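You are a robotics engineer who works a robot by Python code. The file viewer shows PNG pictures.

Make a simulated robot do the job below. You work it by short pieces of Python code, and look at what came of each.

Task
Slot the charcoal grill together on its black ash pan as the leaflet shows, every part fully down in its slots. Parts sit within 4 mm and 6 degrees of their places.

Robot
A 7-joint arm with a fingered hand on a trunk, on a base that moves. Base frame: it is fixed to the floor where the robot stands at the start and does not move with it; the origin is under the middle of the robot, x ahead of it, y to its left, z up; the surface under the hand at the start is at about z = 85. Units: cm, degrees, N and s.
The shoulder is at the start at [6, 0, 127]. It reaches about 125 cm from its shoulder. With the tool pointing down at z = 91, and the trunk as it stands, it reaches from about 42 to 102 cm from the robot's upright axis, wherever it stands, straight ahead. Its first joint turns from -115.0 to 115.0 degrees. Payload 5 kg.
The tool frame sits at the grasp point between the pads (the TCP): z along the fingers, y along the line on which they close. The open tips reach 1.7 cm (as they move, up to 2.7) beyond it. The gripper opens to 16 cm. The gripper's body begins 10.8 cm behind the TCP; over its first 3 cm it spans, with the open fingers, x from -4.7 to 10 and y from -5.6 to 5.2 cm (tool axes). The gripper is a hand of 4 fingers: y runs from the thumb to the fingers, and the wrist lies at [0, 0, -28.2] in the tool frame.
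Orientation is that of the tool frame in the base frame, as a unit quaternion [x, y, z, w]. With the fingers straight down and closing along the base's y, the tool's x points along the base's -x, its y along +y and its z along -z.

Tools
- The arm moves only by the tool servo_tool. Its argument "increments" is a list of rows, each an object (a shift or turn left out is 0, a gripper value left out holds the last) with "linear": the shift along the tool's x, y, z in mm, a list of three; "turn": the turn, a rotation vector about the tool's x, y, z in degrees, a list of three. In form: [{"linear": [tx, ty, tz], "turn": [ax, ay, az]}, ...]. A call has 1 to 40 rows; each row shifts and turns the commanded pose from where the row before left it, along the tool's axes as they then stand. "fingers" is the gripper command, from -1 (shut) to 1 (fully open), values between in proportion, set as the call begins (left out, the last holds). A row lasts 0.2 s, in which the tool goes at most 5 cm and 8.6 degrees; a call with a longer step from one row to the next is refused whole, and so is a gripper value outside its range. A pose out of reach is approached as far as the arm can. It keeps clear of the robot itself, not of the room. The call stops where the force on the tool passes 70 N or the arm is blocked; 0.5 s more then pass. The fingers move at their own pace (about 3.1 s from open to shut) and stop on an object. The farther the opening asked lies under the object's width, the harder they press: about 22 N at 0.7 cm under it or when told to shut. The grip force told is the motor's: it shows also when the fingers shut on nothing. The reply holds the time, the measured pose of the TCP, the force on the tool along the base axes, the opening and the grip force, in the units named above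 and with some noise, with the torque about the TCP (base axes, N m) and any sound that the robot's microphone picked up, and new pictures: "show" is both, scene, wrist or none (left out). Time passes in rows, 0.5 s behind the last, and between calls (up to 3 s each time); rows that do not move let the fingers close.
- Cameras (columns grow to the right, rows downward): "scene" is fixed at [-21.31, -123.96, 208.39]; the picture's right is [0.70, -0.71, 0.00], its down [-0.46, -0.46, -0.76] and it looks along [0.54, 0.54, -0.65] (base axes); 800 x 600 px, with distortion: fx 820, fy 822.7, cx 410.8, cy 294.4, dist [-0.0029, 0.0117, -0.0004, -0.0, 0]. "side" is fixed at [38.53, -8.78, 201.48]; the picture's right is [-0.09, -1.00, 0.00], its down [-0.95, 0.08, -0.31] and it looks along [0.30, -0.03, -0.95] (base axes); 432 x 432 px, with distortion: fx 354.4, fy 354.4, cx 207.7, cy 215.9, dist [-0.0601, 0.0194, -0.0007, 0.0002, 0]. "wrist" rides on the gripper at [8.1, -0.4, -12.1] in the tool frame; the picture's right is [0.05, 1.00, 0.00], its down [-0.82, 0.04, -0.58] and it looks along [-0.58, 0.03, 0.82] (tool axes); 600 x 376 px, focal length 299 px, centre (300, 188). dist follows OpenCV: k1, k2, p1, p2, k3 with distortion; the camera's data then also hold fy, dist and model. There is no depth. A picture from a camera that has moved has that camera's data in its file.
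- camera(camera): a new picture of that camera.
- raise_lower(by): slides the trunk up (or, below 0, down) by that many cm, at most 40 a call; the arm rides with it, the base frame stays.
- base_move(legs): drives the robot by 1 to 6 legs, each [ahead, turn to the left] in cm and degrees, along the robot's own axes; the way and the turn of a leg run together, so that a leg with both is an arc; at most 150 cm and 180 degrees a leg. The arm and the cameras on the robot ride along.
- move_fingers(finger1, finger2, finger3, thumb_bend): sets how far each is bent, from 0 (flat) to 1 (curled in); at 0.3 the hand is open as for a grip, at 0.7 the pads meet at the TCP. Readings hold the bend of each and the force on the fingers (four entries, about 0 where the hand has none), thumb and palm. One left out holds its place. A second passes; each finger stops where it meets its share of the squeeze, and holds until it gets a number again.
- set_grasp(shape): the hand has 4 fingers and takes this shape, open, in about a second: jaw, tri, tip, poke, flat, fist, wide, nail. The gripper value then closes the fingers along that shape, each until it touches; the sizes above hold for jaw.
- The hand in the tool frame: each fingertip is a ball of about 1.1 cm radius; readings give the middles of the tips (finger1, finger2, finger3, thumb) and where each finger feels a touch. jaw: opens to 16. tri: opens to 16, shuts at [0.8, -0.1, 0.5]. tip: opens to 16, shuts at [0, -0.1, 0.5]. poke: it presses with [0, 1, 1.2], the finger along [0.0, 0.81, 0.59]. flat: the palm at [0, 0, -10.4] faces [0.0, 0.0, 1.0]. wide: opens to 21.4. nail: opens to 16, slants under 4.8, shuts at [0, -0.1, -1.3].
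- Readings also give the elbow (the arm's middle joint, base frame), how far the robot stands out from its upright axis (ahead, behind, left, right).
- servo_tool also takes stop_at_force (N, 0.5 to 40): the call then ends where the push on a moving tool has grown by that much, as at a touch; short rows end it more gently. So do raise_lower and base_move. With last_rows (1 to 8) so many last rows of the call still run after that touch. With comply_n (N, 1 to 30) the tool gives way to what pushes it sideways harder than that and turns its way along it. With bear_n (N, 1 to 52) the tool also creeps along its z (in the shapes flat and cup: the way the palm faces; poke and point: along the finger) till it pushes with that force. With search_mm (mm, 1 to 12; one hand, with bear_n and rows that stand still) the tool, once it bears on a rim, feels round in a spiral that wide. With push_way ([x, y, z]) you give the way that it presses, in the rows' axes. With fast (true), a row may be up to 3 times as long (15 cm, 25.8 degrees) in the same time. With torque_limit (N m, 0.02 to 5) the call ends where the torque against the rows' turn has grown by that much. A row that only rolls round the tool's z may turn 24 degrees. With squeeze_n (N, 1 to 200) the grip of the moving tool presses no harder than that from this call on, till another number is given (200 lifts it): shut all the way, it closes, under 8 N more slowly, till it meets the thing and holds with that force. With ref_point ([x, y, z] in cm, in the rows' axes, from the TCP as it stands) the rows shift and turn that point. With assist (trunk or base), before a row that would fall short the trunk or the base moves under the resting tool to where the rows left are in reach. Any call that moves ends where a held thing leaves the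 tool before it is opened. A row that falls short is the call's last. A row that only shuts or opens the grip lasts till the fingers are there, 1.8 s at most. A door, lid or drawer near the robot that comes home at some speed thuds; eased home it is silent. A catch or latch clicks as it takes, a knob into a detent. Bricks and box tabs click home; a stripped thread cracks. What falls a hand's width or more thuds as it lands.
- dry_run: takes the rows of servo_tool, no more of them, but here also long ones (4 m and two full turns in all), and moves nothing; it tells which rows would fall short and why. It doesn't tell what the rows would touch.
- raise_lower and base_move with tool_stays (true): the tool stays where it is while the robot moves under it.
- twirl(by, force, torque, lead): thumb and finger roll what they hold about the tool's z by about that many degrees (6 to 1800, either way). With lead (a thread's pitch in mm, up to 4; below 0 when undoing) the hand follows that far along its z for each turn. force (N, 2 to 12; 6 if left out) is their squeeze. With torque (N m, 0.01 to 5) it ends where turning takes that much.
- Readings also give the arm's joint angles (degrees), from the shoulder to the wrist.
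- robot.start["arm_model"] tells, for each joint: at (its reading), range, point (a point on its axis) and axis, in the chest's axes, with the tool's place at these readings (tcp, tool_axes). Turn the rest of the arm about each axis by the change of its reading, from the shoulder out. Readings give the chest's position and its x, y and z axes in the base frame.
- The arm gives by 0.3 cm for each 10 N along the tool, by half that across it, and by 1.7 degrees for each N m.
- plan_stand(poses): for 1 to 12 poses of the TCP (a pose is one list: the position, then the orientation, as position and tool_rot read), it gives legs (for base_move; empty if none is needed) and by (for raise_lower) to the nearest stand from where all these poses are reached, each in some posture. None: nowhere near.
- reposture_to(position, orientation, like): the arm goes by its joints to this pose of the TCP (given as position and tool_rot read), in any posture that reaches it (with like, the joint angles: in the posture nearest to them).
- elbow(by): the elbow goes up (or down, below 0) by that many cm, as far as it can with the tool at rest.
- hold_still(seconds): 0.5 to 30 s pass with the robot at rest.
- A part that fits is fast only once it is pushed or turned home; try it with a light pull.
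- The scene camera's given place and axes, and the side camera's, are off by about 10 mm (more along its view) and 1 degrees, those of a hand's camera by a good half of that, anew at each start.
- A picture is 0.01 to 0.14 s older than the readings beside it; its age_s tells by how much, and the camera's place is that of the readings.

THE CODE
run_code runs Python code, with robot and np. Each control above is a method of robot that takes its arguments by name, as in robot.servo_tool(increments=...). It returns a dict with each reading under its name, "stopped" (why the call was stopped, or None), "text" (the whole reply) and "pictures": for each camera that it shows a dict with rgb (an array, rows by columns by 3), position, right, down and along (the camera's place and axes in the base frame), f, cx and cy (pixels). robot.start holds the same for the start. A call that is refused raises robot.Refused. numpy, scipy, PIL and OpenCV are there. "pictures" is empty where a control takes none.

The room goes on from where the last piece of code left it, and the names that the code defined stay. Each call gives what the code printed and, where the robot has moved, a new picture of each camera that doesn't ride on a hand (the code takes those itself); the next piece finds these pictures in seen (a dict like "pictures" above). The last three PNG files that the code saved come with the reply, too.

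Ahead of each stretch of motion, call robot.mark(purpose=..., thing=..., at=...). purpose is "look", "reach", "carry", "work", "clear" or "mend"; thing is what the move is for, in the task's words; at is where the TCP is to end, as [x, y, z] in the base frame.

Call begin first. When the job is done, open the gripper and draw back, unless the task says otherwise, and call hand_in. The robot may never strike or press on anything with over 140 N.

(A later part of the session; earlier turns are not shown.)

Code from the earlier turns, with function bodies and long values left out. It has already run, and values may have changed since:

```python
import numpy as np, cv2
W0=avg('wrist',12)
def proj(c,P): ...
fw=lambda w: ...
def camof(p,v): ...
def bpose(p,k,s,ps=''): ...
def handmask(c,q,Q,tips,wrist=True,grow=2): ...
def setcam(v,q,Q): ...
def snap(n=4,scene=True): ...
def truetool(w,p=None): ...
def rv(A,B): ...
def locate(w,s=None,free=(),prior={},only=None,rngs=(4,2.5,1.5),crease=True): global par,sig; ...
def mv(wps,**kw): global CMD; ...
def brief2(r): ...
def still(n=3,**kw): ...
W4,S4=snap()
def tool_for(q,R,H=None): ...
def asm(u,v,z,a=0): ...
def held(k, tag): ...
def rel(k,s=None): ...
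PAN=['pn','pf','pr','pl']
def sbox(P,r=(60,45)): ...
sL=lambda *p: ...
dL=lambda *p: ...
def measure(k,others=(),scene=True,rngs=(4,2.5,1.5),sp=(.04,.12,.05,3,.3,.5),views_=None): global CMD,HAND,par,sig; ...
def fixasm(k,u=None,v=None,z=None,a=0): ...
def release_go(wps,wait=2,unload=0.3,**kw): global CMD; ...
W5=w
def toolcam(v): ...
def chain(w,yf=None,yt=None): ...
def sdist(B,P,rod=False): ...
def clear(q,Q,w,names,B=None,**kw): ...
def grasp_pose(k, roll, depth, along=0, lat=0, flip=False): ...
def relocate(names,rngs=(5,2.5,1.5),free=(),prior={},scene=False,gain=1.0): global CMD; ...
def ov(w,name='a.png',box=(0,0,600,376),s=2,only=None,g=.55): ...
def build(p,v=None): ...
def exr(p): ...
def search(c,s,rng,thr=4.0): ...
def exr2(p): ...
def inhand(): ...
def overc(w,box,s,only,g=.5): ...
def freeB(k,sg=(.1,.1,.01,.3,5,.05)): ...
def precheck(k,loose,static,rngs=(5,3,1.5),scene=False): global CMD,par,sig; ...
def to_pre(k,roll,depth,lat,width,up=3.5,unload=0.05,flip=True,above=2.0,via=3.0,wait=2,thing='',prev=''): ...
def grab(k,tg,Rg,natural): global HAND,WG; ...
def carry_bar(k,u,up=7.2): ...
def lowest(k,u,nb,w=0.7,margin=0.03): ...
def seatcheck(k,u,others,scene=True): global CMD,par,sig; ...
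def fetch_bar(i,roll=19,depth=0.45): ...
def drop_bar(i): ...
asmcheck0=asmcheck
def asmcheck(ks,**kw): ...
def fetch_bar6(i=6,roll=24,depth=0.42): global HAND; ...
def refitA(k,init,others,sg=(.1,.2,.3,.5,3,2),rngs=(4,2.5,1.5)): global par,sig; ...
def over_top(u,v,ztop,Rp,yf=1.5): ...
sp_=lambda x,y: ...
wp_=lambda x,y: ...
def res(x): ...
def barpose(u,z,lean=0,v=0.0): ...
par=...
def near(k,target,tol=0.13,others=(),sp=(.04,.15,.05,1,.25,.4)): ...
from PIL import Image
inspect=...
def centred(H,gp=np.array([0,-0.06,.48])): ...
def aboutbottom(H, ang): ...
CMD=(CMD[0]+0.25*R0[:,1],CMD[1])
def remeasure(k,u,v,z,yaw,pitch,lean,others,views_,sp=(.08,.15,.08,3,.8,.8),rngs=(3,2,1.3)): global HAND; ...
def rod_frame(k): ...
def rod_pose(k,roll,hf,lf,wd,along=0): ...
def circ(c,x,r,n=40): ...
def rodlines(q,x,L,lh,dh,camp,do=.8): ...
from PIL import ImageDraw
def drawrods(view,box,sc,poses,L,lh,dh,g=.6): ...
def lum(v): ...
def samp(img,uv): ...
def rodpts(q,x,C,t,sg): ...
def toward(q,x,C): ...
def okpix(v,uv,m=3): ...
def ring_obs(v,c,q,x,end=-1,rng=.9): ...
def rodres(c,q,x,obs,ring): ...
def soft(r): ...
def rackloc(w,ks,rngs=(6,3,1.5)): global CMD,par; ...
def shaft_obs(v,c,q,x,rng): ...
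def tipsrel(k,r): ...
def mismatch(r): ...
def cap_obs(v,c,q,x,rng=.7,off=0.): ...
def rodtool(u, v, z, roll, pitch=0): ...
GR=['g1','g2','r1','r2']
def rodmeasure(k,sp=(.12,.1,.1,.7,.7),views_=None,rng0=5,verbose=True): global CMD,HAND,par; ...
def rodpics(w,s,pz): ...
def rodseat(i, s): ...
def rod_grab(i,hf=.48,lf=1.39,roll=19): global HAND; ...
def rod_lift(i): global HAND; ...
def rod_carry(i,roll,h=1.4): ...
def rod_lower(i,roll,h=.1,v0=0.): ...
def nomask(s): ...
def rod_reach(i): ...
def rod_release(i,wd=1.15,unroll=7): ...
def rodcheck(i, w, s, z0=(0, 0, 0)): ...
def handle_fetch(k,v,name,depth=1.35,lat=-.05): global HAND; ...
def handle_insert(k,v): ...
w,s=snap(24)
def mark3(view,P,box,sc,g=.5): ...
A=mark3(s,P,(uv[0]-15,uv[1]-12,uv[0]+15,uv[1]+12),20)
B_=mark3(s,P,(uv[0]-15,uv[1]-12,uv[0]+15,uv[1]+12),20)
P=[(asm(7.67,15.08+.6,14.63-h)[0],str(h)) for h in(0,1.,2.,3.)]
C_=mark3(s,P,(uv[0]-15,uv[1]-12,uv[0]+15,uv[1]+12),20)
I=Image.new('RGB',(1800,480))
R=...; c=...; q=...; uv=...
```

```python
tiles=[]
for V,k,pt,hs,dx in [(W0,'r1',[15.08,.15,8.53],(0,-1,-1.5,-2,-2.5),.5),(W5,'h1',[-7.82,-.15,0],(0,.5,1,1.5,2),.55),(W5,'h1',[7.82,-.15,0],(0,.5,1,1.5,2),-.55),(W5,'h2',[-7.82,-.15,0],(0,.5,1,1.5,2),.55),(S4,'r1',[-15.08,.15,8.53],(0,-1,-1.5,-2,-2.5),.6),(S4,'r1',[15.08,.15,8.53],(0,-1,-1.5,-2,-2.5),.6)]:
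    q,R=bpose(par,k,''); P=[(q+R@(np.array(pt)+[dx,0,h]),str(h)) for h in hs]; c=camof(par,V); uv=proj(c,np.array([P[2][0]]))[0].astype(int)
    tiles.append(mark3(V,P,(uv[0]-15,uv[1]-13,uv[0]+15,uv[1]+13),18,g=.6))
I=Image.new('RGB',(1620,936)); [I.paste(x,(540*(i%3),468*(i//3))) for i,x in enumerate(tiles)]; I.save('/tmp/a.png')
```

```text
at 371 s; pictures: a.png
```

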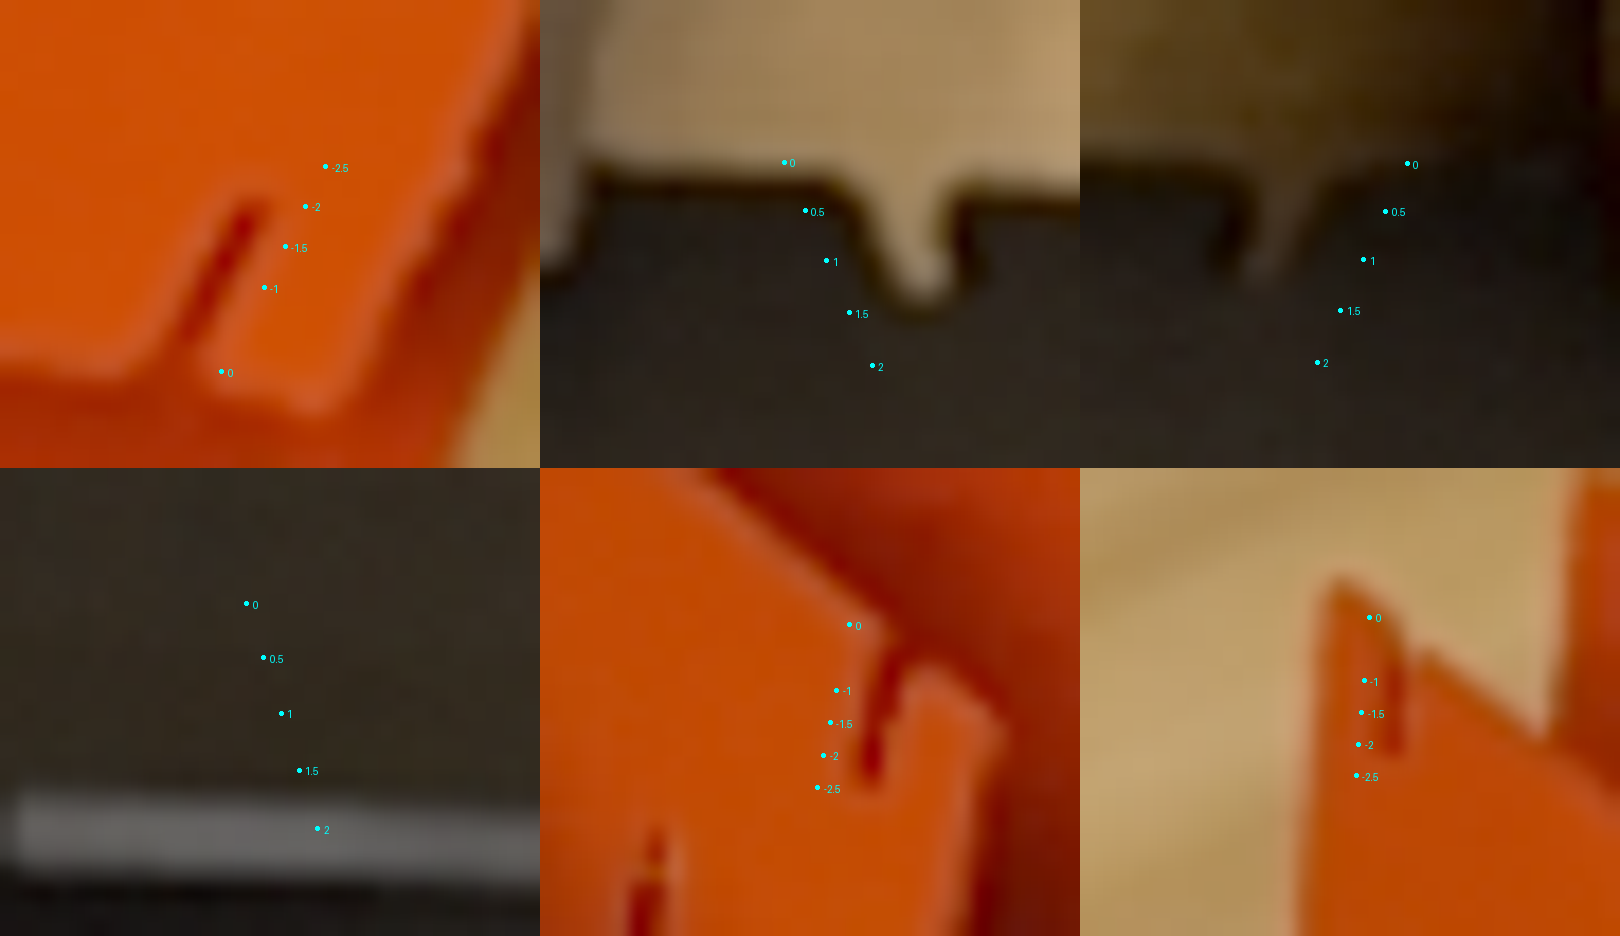

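```python
par['dhb']=1.2; ZH=11.42
fixasm('h2',0,-15.12,ZH,0)
p0,R0_=CMD
robot.mark(purpose='clear',thing='first black handle',at=[float(x) for x in p0+[0,0,4.2]])
r=release_go([(p0+[0,0,4.2],R0_)],wait=4,unload=-0.03,fingers=fw(1.4),v=1.5)
tg,Rg=grasp_pose('h1',9,1.35,lat=0,flip=True)
print(clear(tg,Rg,1.4,['h1','g2','r1','r2','o3','o4']))
robot.mark(purpose='reach',thing='second black handle',at=[float(x) for x in tg])
wps=[(np.r_[tg[:2],CMD[0][2]-1.5],Rg),(tg+[0,0,3.6],Rg)]
d=mv(wps,v=3.5,blend=3.5,dry=True); assert 'every row' in d['text'],d['text']
r=mv(wps,v=3.5,blend=3.5); print(r['joint angles'],r['elbow'])
w=precheck('h1',['h1'],['g2','r1','r2']+PAN,rngs=(5,2.5,1.5),scene=False)
ov(w,'a.png',(0,0,600,376),2,['h1','g2','r1','r2'])
w,s=snap(12); ov(s,'c.png',(290,200,430,340),8,['h2']+GR)
```

```text
t 373.8 pos [68.78, -19.48, 107.05] cmd [ 68.75  -19.472 107.065] F [0.4, -0.3, -0.4] M [0.0, -0.03, 0.02] w 1.63 gf 0.1 ff [0.0, 0.0, 0.0, 0.1, 0.1, 0.1] tips [[1.71, 0.65], [1.69, 0.66], [1.69, 0.63], [-1.99, 0.38]] j7 -56.4 
{'h1': (0.54, 'th@0.0'), 'g2': (9, ''), 'r1': (9, ''), 'r2': (6.76, 'f3@2.0'), 'o3': (9, ''), 'o4': (9, '')}
t 378.1 pos [78.1, 23.5, 95.58] cmd [78.453 23.475 95.736] F [-0.1, -0.2, 0.3] M [0.04, 0.03, 0.03] w 1.67 gf 0.0 ff [0.1, 0.1, 0.0, 0.0, 0.0, 0.0] tips [[1.71, 0.65], [1.69, 0.66], [1.69, 0.63], [-1.99, 0.38]] j7 -16.7 
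[1.2, 49.9, 35.7, 104.9, 132.2, -48.9, -16.7] [60.63, 1.83, 156.65]
{'w': (386, 0.17)}
tool-cmd [-0.089  0.011 -0.088] [-0.181  0.312  0.268] -read [ 0.264 -0.014  0.068]
h1 shift [-0.023  0.031 -0.004] turn [ 0.284 -0.048  0.024];
at 378 s; pictures: scene, side, a.png, c.png
```

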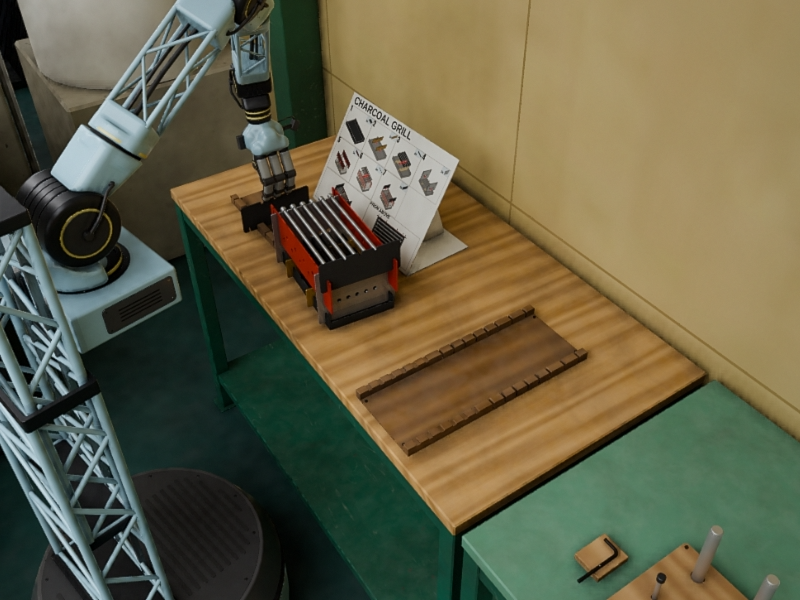

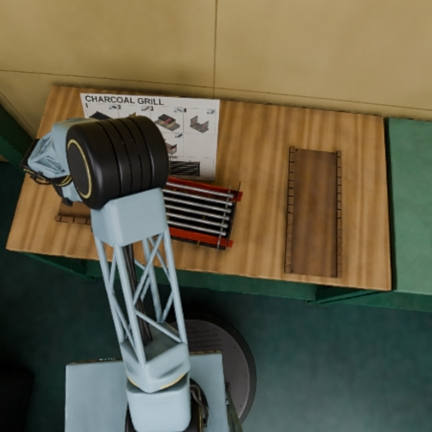

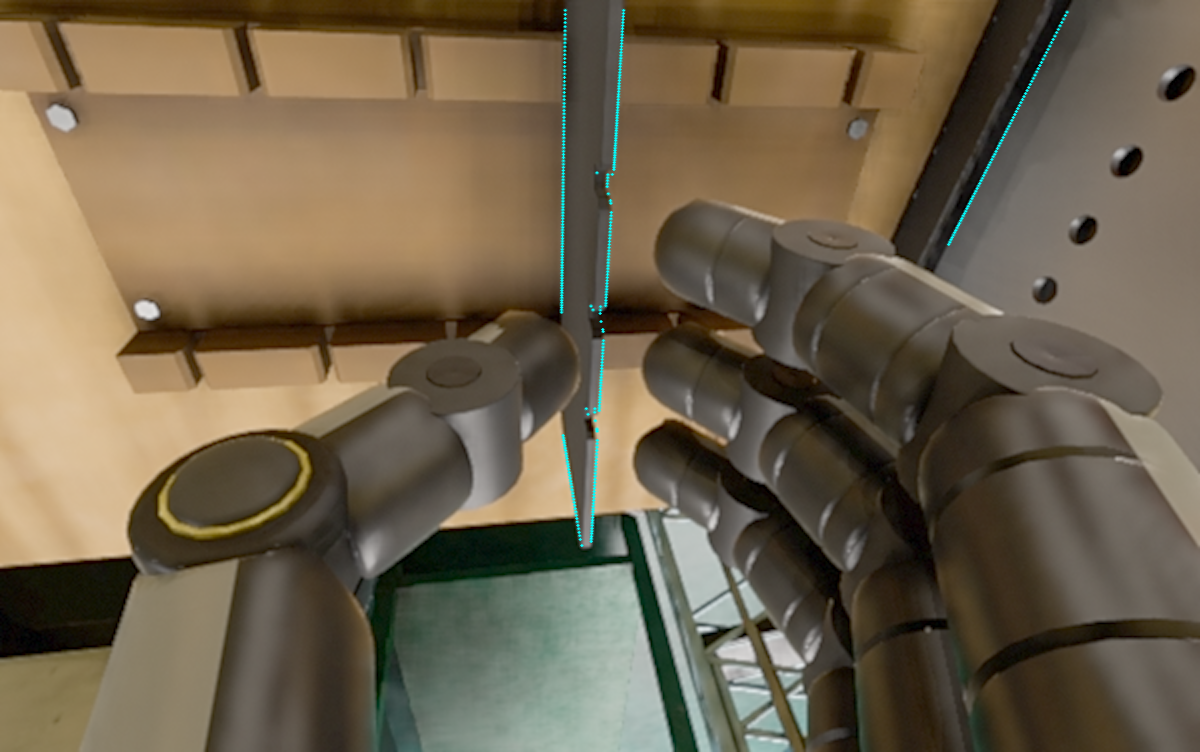

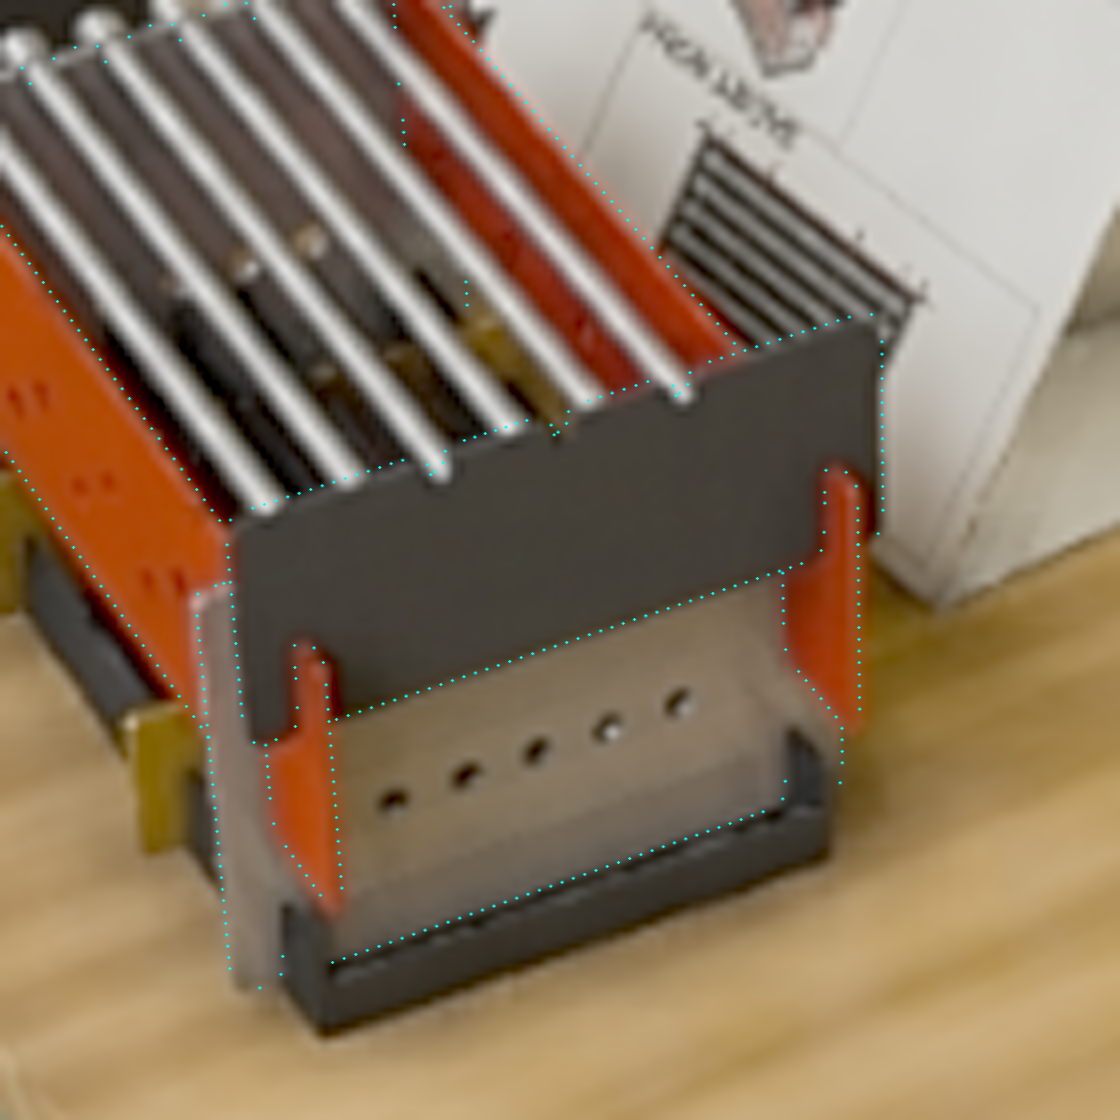

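```python
w,s=handle_fetch('h1',15.12,'second black handle',lat=-.03)
print(inhand())
ov(w,'a.png',(0,0,600,376),2,['h1']+GR)
ov(s,'c.png',(240,130,380,270),8,['h1']+GR)
```

```text
t 379.9 pos [78.17, 23.46, 91.87] cmd [78.404 23.491 92.134] F [-0.7, 0.7, -0.2] M [-0.01, -0.01, -0.02] w 1.67 gf 0.1 ff [0.0, 0.0, 0.1, 0.0, 0.1, 0.1] tips [[1.71, 0.65], [1.69, 0.66], [1.69, 0.63], [-1.99, 0.38]] j7 -15.0 
t 381.5 pos [78.16, 23.44, 91.91] cmd [78.404 23.491 92.134] F [-0.11, 0.08, 0.04] M [0.01, -0.03, 0.0] w 0.19 gf 21.2 ff [6.1, 6.3, 5.4, 0.0, 17.8, 0.0] tips [[0.77, 0.62], [0.8, 0.6], [0.76, 0.54], [-1.33, 0.3]] j7 -14.9 
    touch: [[3.07, 0.01, 0.48], [0.02, 0.01, 0.45], [-3.0, 0.0, 0.44], [0.05, -0.36, 0.38]]
t 382.9 pos [78.23, 23.36, 94.56] cmd [78.404 23.491 94.734] F [-0.8, -0.3, -3.0] M [0.01, 0.02, 0.02] w 0.12 gf 21.9 ff [5.7, 6.2, 5.6, 0.0, 17.8, 0.0] tips [[0.77, 0.62], [0.8, 0.6], [0.76, 0.54], [-1.33, 0.3]] j7 -16.2 
    touch: [[2.99, -0.13, 0.52], [-0.04, 0.02, 0.58], [-3.07, 0.01, 0.38], [-0.02, -0.29, 0.47]]
t 385.9 pos [77.19, 9.17, 106.95] cmd [ 77.308   9.41  107.279] F [0.3, 0.4, -3.1] M [0.0, 0.03, -0.02] w 0.12 gf 21.4 ff [6.2, 6.6, 5.2, 0.0, 17.9, 0.0] tips [[0.71, 0.5], [0.8, 0.6], [0.85, 0.67], [-1.33, 0.3]] j7 -28.3 
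    touch: [[2.99, -0.04, 0.41], [0.0, 0.0, 0.56], [-3.04, -0.01, 0.52], [-0.08, -0.26, 0.45]]
[18.7, 35.8, 40.5, 112.7, 140.8, -51.8, -28.3]
{'w': (343, 0.18), 's': (652, 0.21)}
tool [ 77.204   9.305 107.054] | -cmd [-0.104 -0.105 -0.225] [-0.157  0.42   0.264] | -read [0.014 0.135 0.104] | -cam [-0.001 -0.123  0.073]
h1 in pan frame [-0.019 14.866 15.591] [ 1.262  0.142 -1.151] (yaw,pitch,lean) sig [0.017 0.007 0.016 0.046 0.045 0.139] | moved in hand [ 0.089 -0.097  0.115] [-0.886 -0.229  0.996]
8.1
at 386 s; pictures: scene, side, a.png, c.png
```

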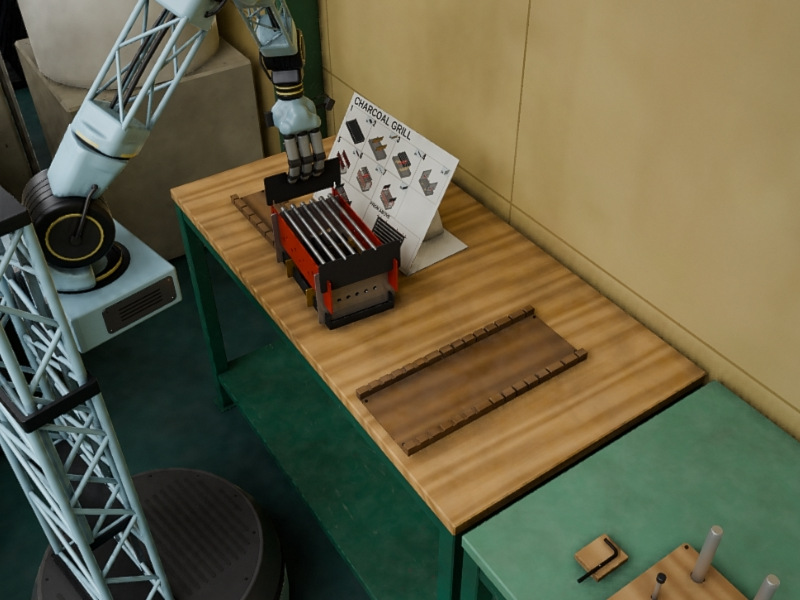

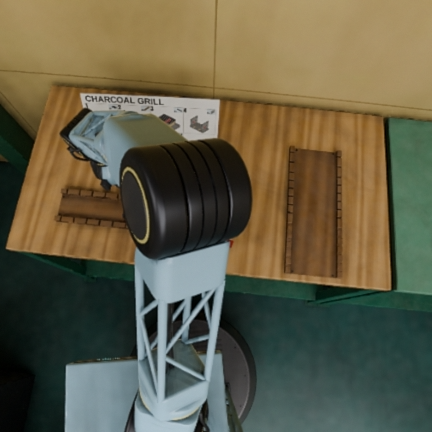

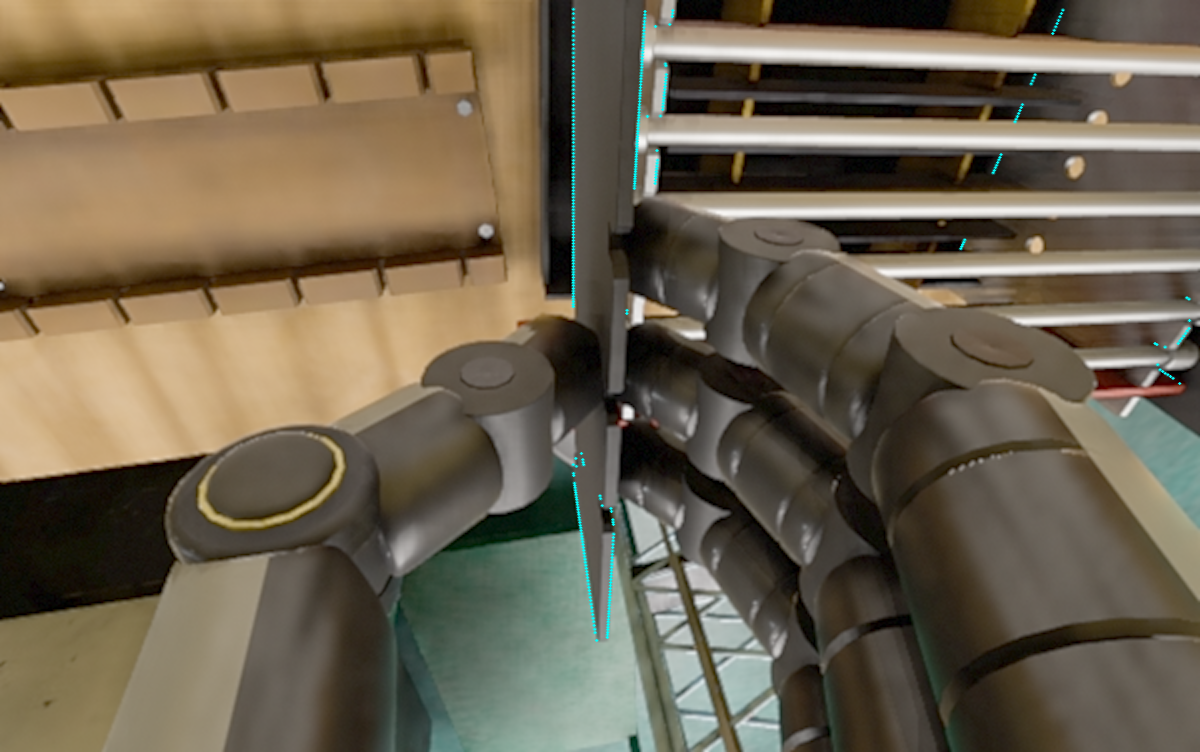

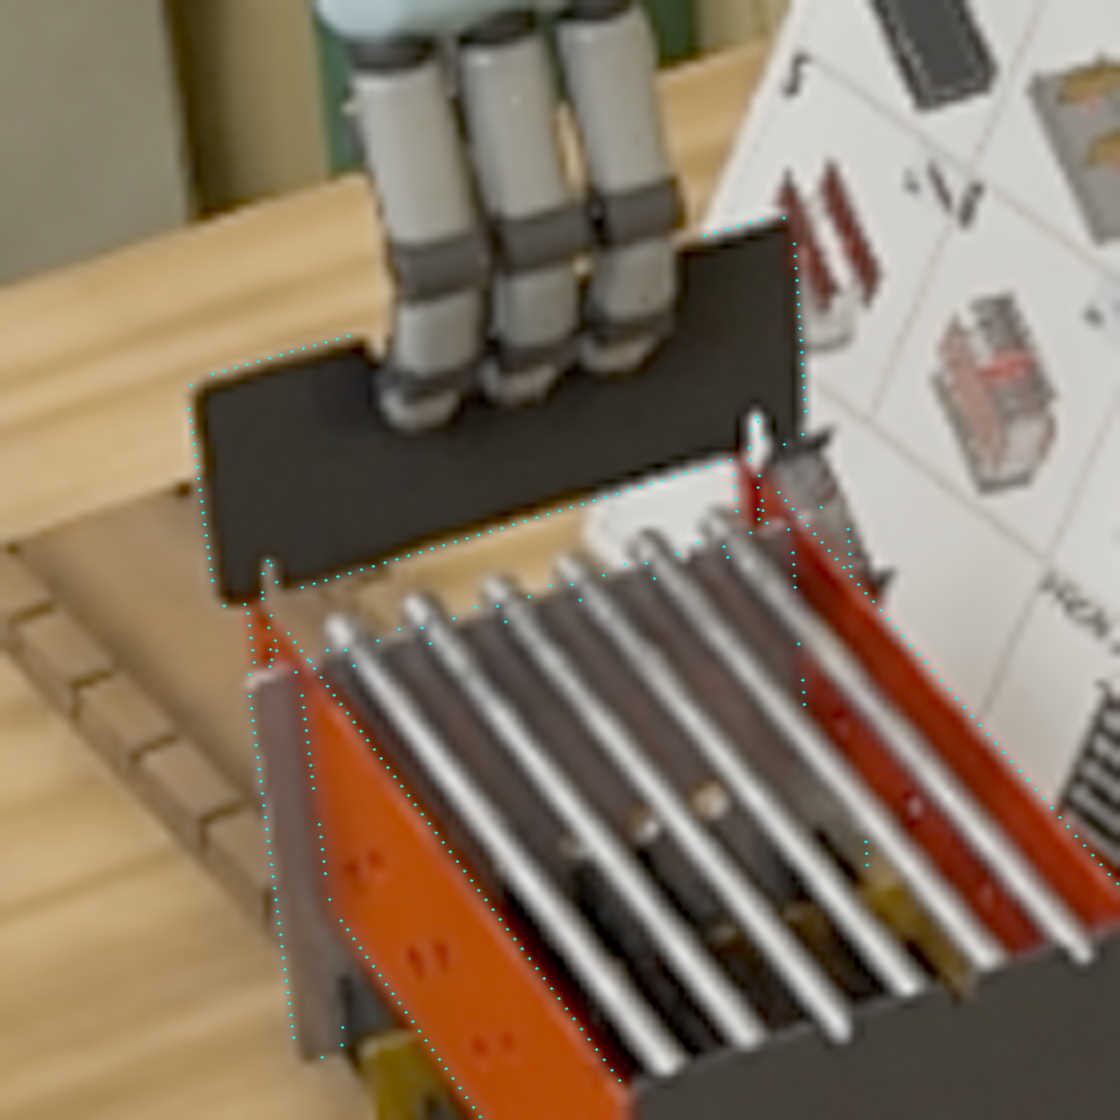

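```python
def handle_insert(k,v):
    r=mv([tool_for(*asm(0,v,15.05,0))],v=0.8)
    w,s,ok=near(k,(0,v),0.14,GR); q,e=rel(k)
    if not(ok and abs(e[0])<.6): return w,s,False
    r=mv([tool_for(*asm(-.02,v,14.6,0)),tool_for(*asm(-.02,v,11.0,0))],v=0.4,blend=.3,stop_at_force=8)
    print(r['stopped'],r['force'],r['moment'])
    w,s=measure(k,GR,sp=(.06,.15,.15,1.5,.6,.4),rngs=(3,2,1.3)); return w,s,True
w,s,ok=handle_insert('h1',15.12); print(ok)
ov(w,'a.png',(0,0,600,376),2,['h1']+GR)
ov(s,'c.png',(240,130,380,270),8,['h1']+GR)
```

```text
t 386.6 pos [77.25, 9.43, 106.5] cmd [ 77.244   9.425 106.511] F [0.9, 1.2, -3.2] M [0.0, -0.03, -0.04] w 0.12 gf 22.1 ff [6.1, 6.5, 5.4, 0.0, 17.9, 0.0] tips [[0.71, 0.5], [0.8, 0.6], [0.95, 0.58], [-1.33, 0.3]] j7 -26.7 
    touch: [[3.02, -0.08, 0.39], [-0.03, 0.05, 0.51], [-3.18, 0.02, 0.45], [-0.02, -0.33, 0.42]]
{'w': (379, 0.19), 's': (629, 0.19)}
tool [ 77.286   9.424 106.6  ] | -cmd [ 0.042 -0.001  0.088] [-0.019 -0.467 -0.216] | -read [ 0.036 -0.006  0.1  ] | -cam [ 0.081 -0.088  0.046]
h1 in pan frame [ 0.086 15.141 15.213] [-0.001 -0.423  0.124] (yaw,pitch,lean) sig [0.016 0.007 0.016 0.042 0.038 0.12 ] | moved in hand [-0.005 -0.003  0.074] [0.01  0.03  0.215]
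t 389.6 pos [77.07, 9.45, 102.8] cmd [ 77.085   9.521 102.714] F [0.1, -0.4, -1.4] M [0.02, 0.03, 0.03] w 0.12 gf 22.4 ff [6.2, 7.0, 6.0, 0.0, 19.2, 0.0] tips [[0.71, 0.5], [0.8, 0.6], [0.78, 0.56], [-1.33, 0.3]] j7 -24.4 STOP stopped in row 11: the force on the tool changed by as much as was asked; the commanded pose now lies on the row's line, as far along as the tool got
    touch: [[3.05, -0.03, 0.4], [-0.04, 0.03, 0.47], [-3.1, 0.0, 0.56], [-0.01, -0.26, 0.45]]
stopped in row 11: the force on the tool changed by as much as was asked; the commanded pose now lies on the row's line, as far along as the tool got [0.1, -0.4, -1.4] [0.02, 0.03, 0.03]
{'w': (385, 0.23), 's': (574, 0.18)}
tool [ 77.157   9.484 102.703] | -cmd [ 0.072 -0.037 -0.012] [-0.045  0.047  0.028] | -read [ 0.087  0.034 -0.097] | -cam [ 0.057 -0.108  0.074]
h1 in pan frame [-0.084 15.174 11.351] [0.116 0.293 0.196] (yaw,pitch,lean) sig [0.02  0.007 0.022 0.047 0.04  0.152] | moved in hand [ 0.022 -0.021  0.035] [-0.234  0.247  0.077]
True
at 390 s; pictures: scene, side, a.png, c.png
```

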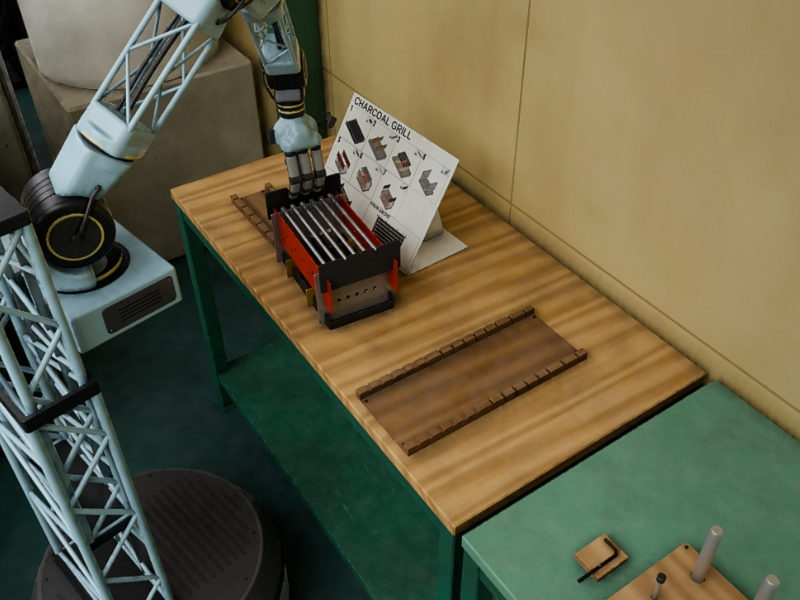

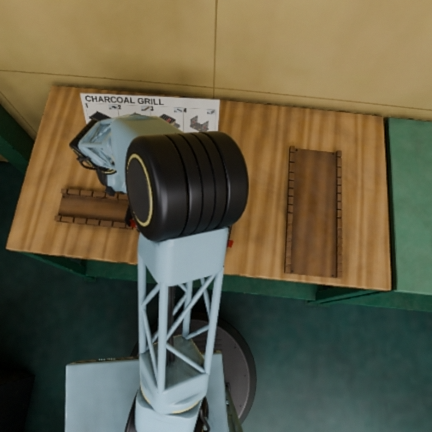

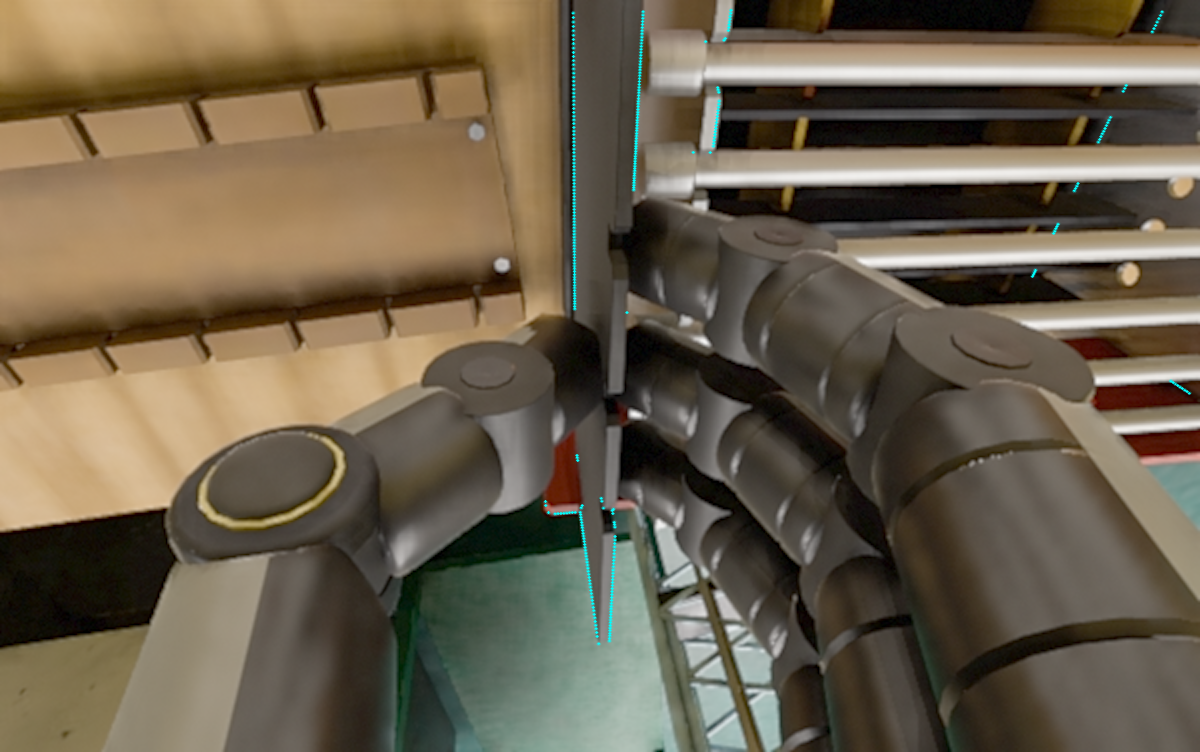

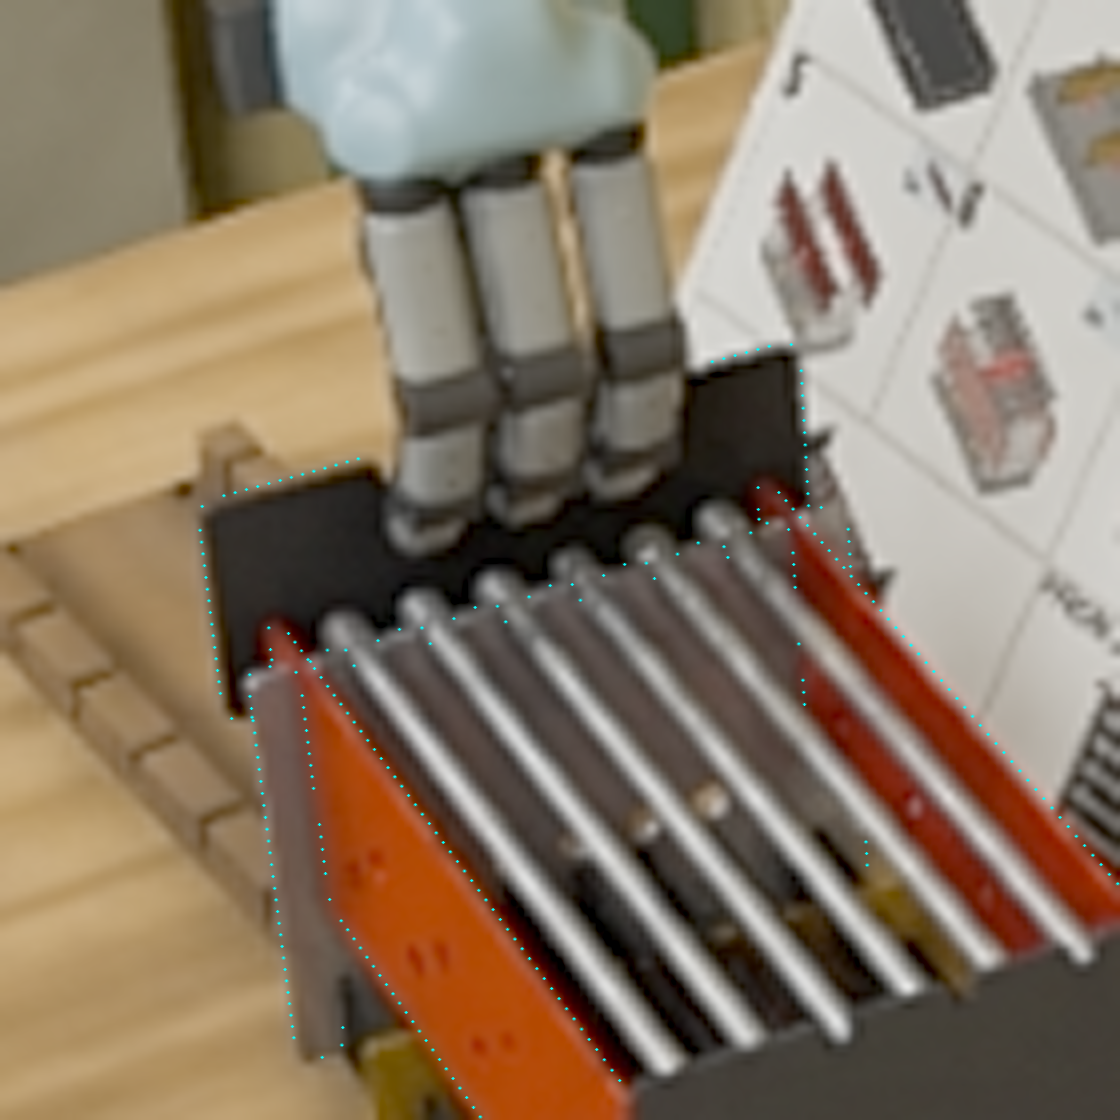

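```python
fixasm('h1',0,15.15,ZH,0)
p0,R0_=CMD; pe=asm(-3,26,38)[0]
robot.mark(purpose='clear',thing='second black handle',at=[float(x) for x in pe])
r=release_go([(p0+[0,0,4.5],R0_)],wait=4,unload=-0.03,fingers=fw(1.5),v=1.5)
wps=[(CMD[0]+[0,0,6],R0_),(pe,R0_)]
d=mv(wps,v=2.0,dry=True); assert 'every row' in d['text'],d['text']
r=mv(wps,v=2.0,fingers=1.0,hold=3)
w,s=snap(24)
ALL=PAN+['y1','y2','h1','h2']+GR
ov(s,'a.png',(245,155,425,345),6,ALL)
drawrods(s,(245,155,425,345),6,[],28,1.2,1.24,g=.55).save('/tmp/b.png')
drawrods(w,(0,0,600,376),2,[],28,1.2,1.24,g=.6).save('/tmp/c.png')
print(r['gripper_width'])
for j in range(6): rodseat(j,nomask(s))
for ks in(['h1'],['h2'],['r1'],['r2'],['g1'],['g2'],['y1'],['y2']):
    pass
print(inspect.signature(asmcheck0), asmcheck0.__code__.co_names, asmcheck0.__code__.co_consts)
```

```text
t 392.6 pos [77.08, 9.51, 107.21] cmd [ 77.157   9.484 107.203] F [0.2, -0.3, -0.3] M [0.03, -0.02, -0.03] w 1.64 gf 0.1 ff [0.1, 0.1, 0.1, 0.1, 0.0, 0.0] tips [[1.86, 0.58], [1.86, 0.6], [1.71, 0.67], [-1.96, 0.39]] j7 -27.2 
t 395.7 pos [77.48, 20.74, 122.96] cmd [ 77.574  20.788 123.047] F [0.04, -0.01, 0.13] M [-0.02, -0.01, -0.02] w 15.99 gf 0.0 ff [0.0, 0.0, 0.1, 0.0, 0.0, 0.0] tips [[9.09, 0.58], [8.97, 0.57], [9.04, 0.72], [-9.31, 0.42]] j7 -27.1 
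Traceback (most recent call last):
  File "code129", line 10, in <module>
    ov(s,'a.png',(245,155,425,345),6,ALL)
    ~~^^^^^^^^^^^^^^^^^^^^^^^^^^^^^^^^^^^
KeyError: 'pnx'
at 396 s; pictures: scene, side
```

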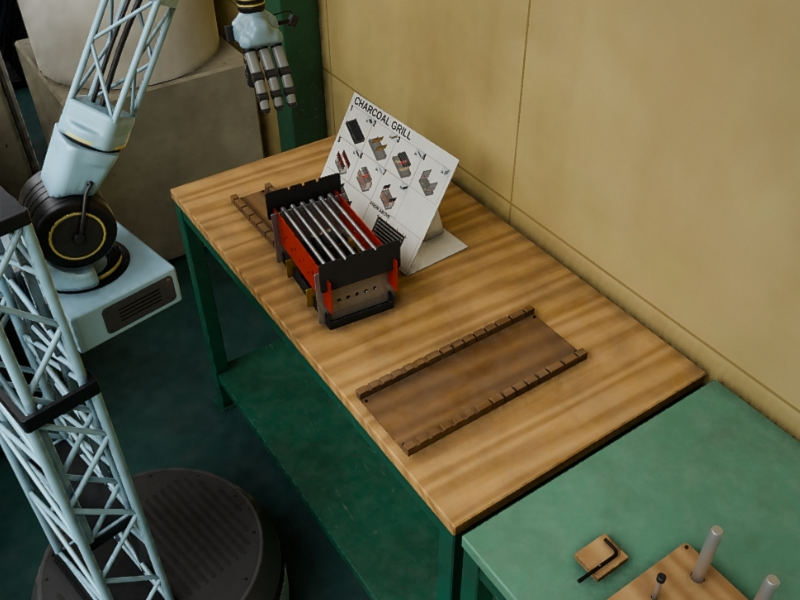

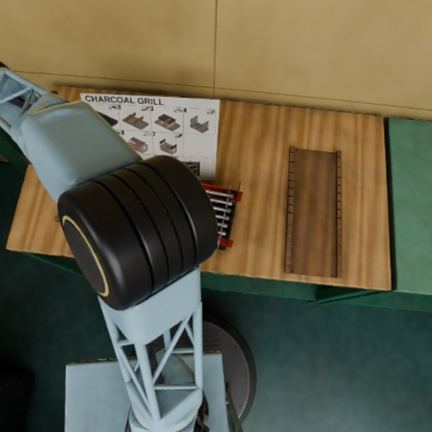

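```python
ALL=['y1','y2','h1','h2']+GR
ov(s,'a.png',(245,155,425,345),6,ALL)
drawrods(s,(245,155,425,345),6,[],28,1.2,1.24,g=.55).save('/tmp/b.png')
drawrods(w,(0,0,600,376),2,[],28,1.2,1.24,g=.6).save('/tmp/c.png')
for j in range(6): rodseat(j,nomask(s))
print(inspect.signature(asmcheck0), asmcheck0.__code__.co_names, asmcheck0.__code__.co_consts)
try: asmcheck0(['h1','h2','r1','r2','g1','g2'])
except Exception as ex: print('err',ex)
```

```text
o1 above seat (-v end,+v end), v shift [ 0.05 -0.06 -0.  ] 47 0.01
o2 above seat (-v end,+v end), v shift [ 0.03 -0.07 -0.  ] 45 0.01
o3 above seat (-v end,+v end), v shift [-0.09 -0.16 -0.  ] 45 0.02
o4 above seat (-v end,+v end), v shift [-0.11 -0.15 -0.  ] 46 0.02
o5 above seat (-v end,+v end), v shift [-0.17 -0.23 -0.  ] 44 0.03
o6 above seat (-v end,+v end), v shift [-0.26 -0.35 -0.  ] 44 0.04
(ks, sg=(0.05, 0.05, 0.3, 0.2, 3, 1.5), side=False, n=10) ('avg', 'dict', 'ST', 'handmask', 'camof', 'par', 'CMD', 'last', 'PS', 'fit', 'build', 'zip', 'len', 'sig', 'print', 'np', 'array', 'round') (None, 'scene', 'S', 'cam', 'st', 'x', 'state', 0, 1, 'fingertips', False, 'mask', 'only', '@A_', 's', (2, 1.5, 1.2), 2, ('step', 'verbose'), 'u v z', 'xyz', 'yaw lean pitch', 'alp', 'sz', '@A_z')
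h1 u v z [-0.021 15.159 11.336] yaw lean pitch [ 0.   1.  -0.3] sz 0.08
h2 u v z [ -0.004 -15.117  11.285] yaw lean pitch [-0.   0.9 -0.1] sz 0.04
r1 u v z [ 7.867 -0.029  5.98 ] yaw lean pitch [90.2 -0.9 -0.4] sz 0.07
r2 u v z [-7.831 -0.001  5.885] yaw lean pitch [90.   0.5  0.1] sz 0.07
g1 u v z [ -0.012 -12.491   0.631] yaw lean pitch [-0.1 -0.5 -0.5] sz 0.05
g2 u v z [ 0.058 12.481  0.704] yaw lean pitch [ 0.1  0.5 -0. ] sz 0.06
at 396 s; pictures: a.png, b.png, c.png
```

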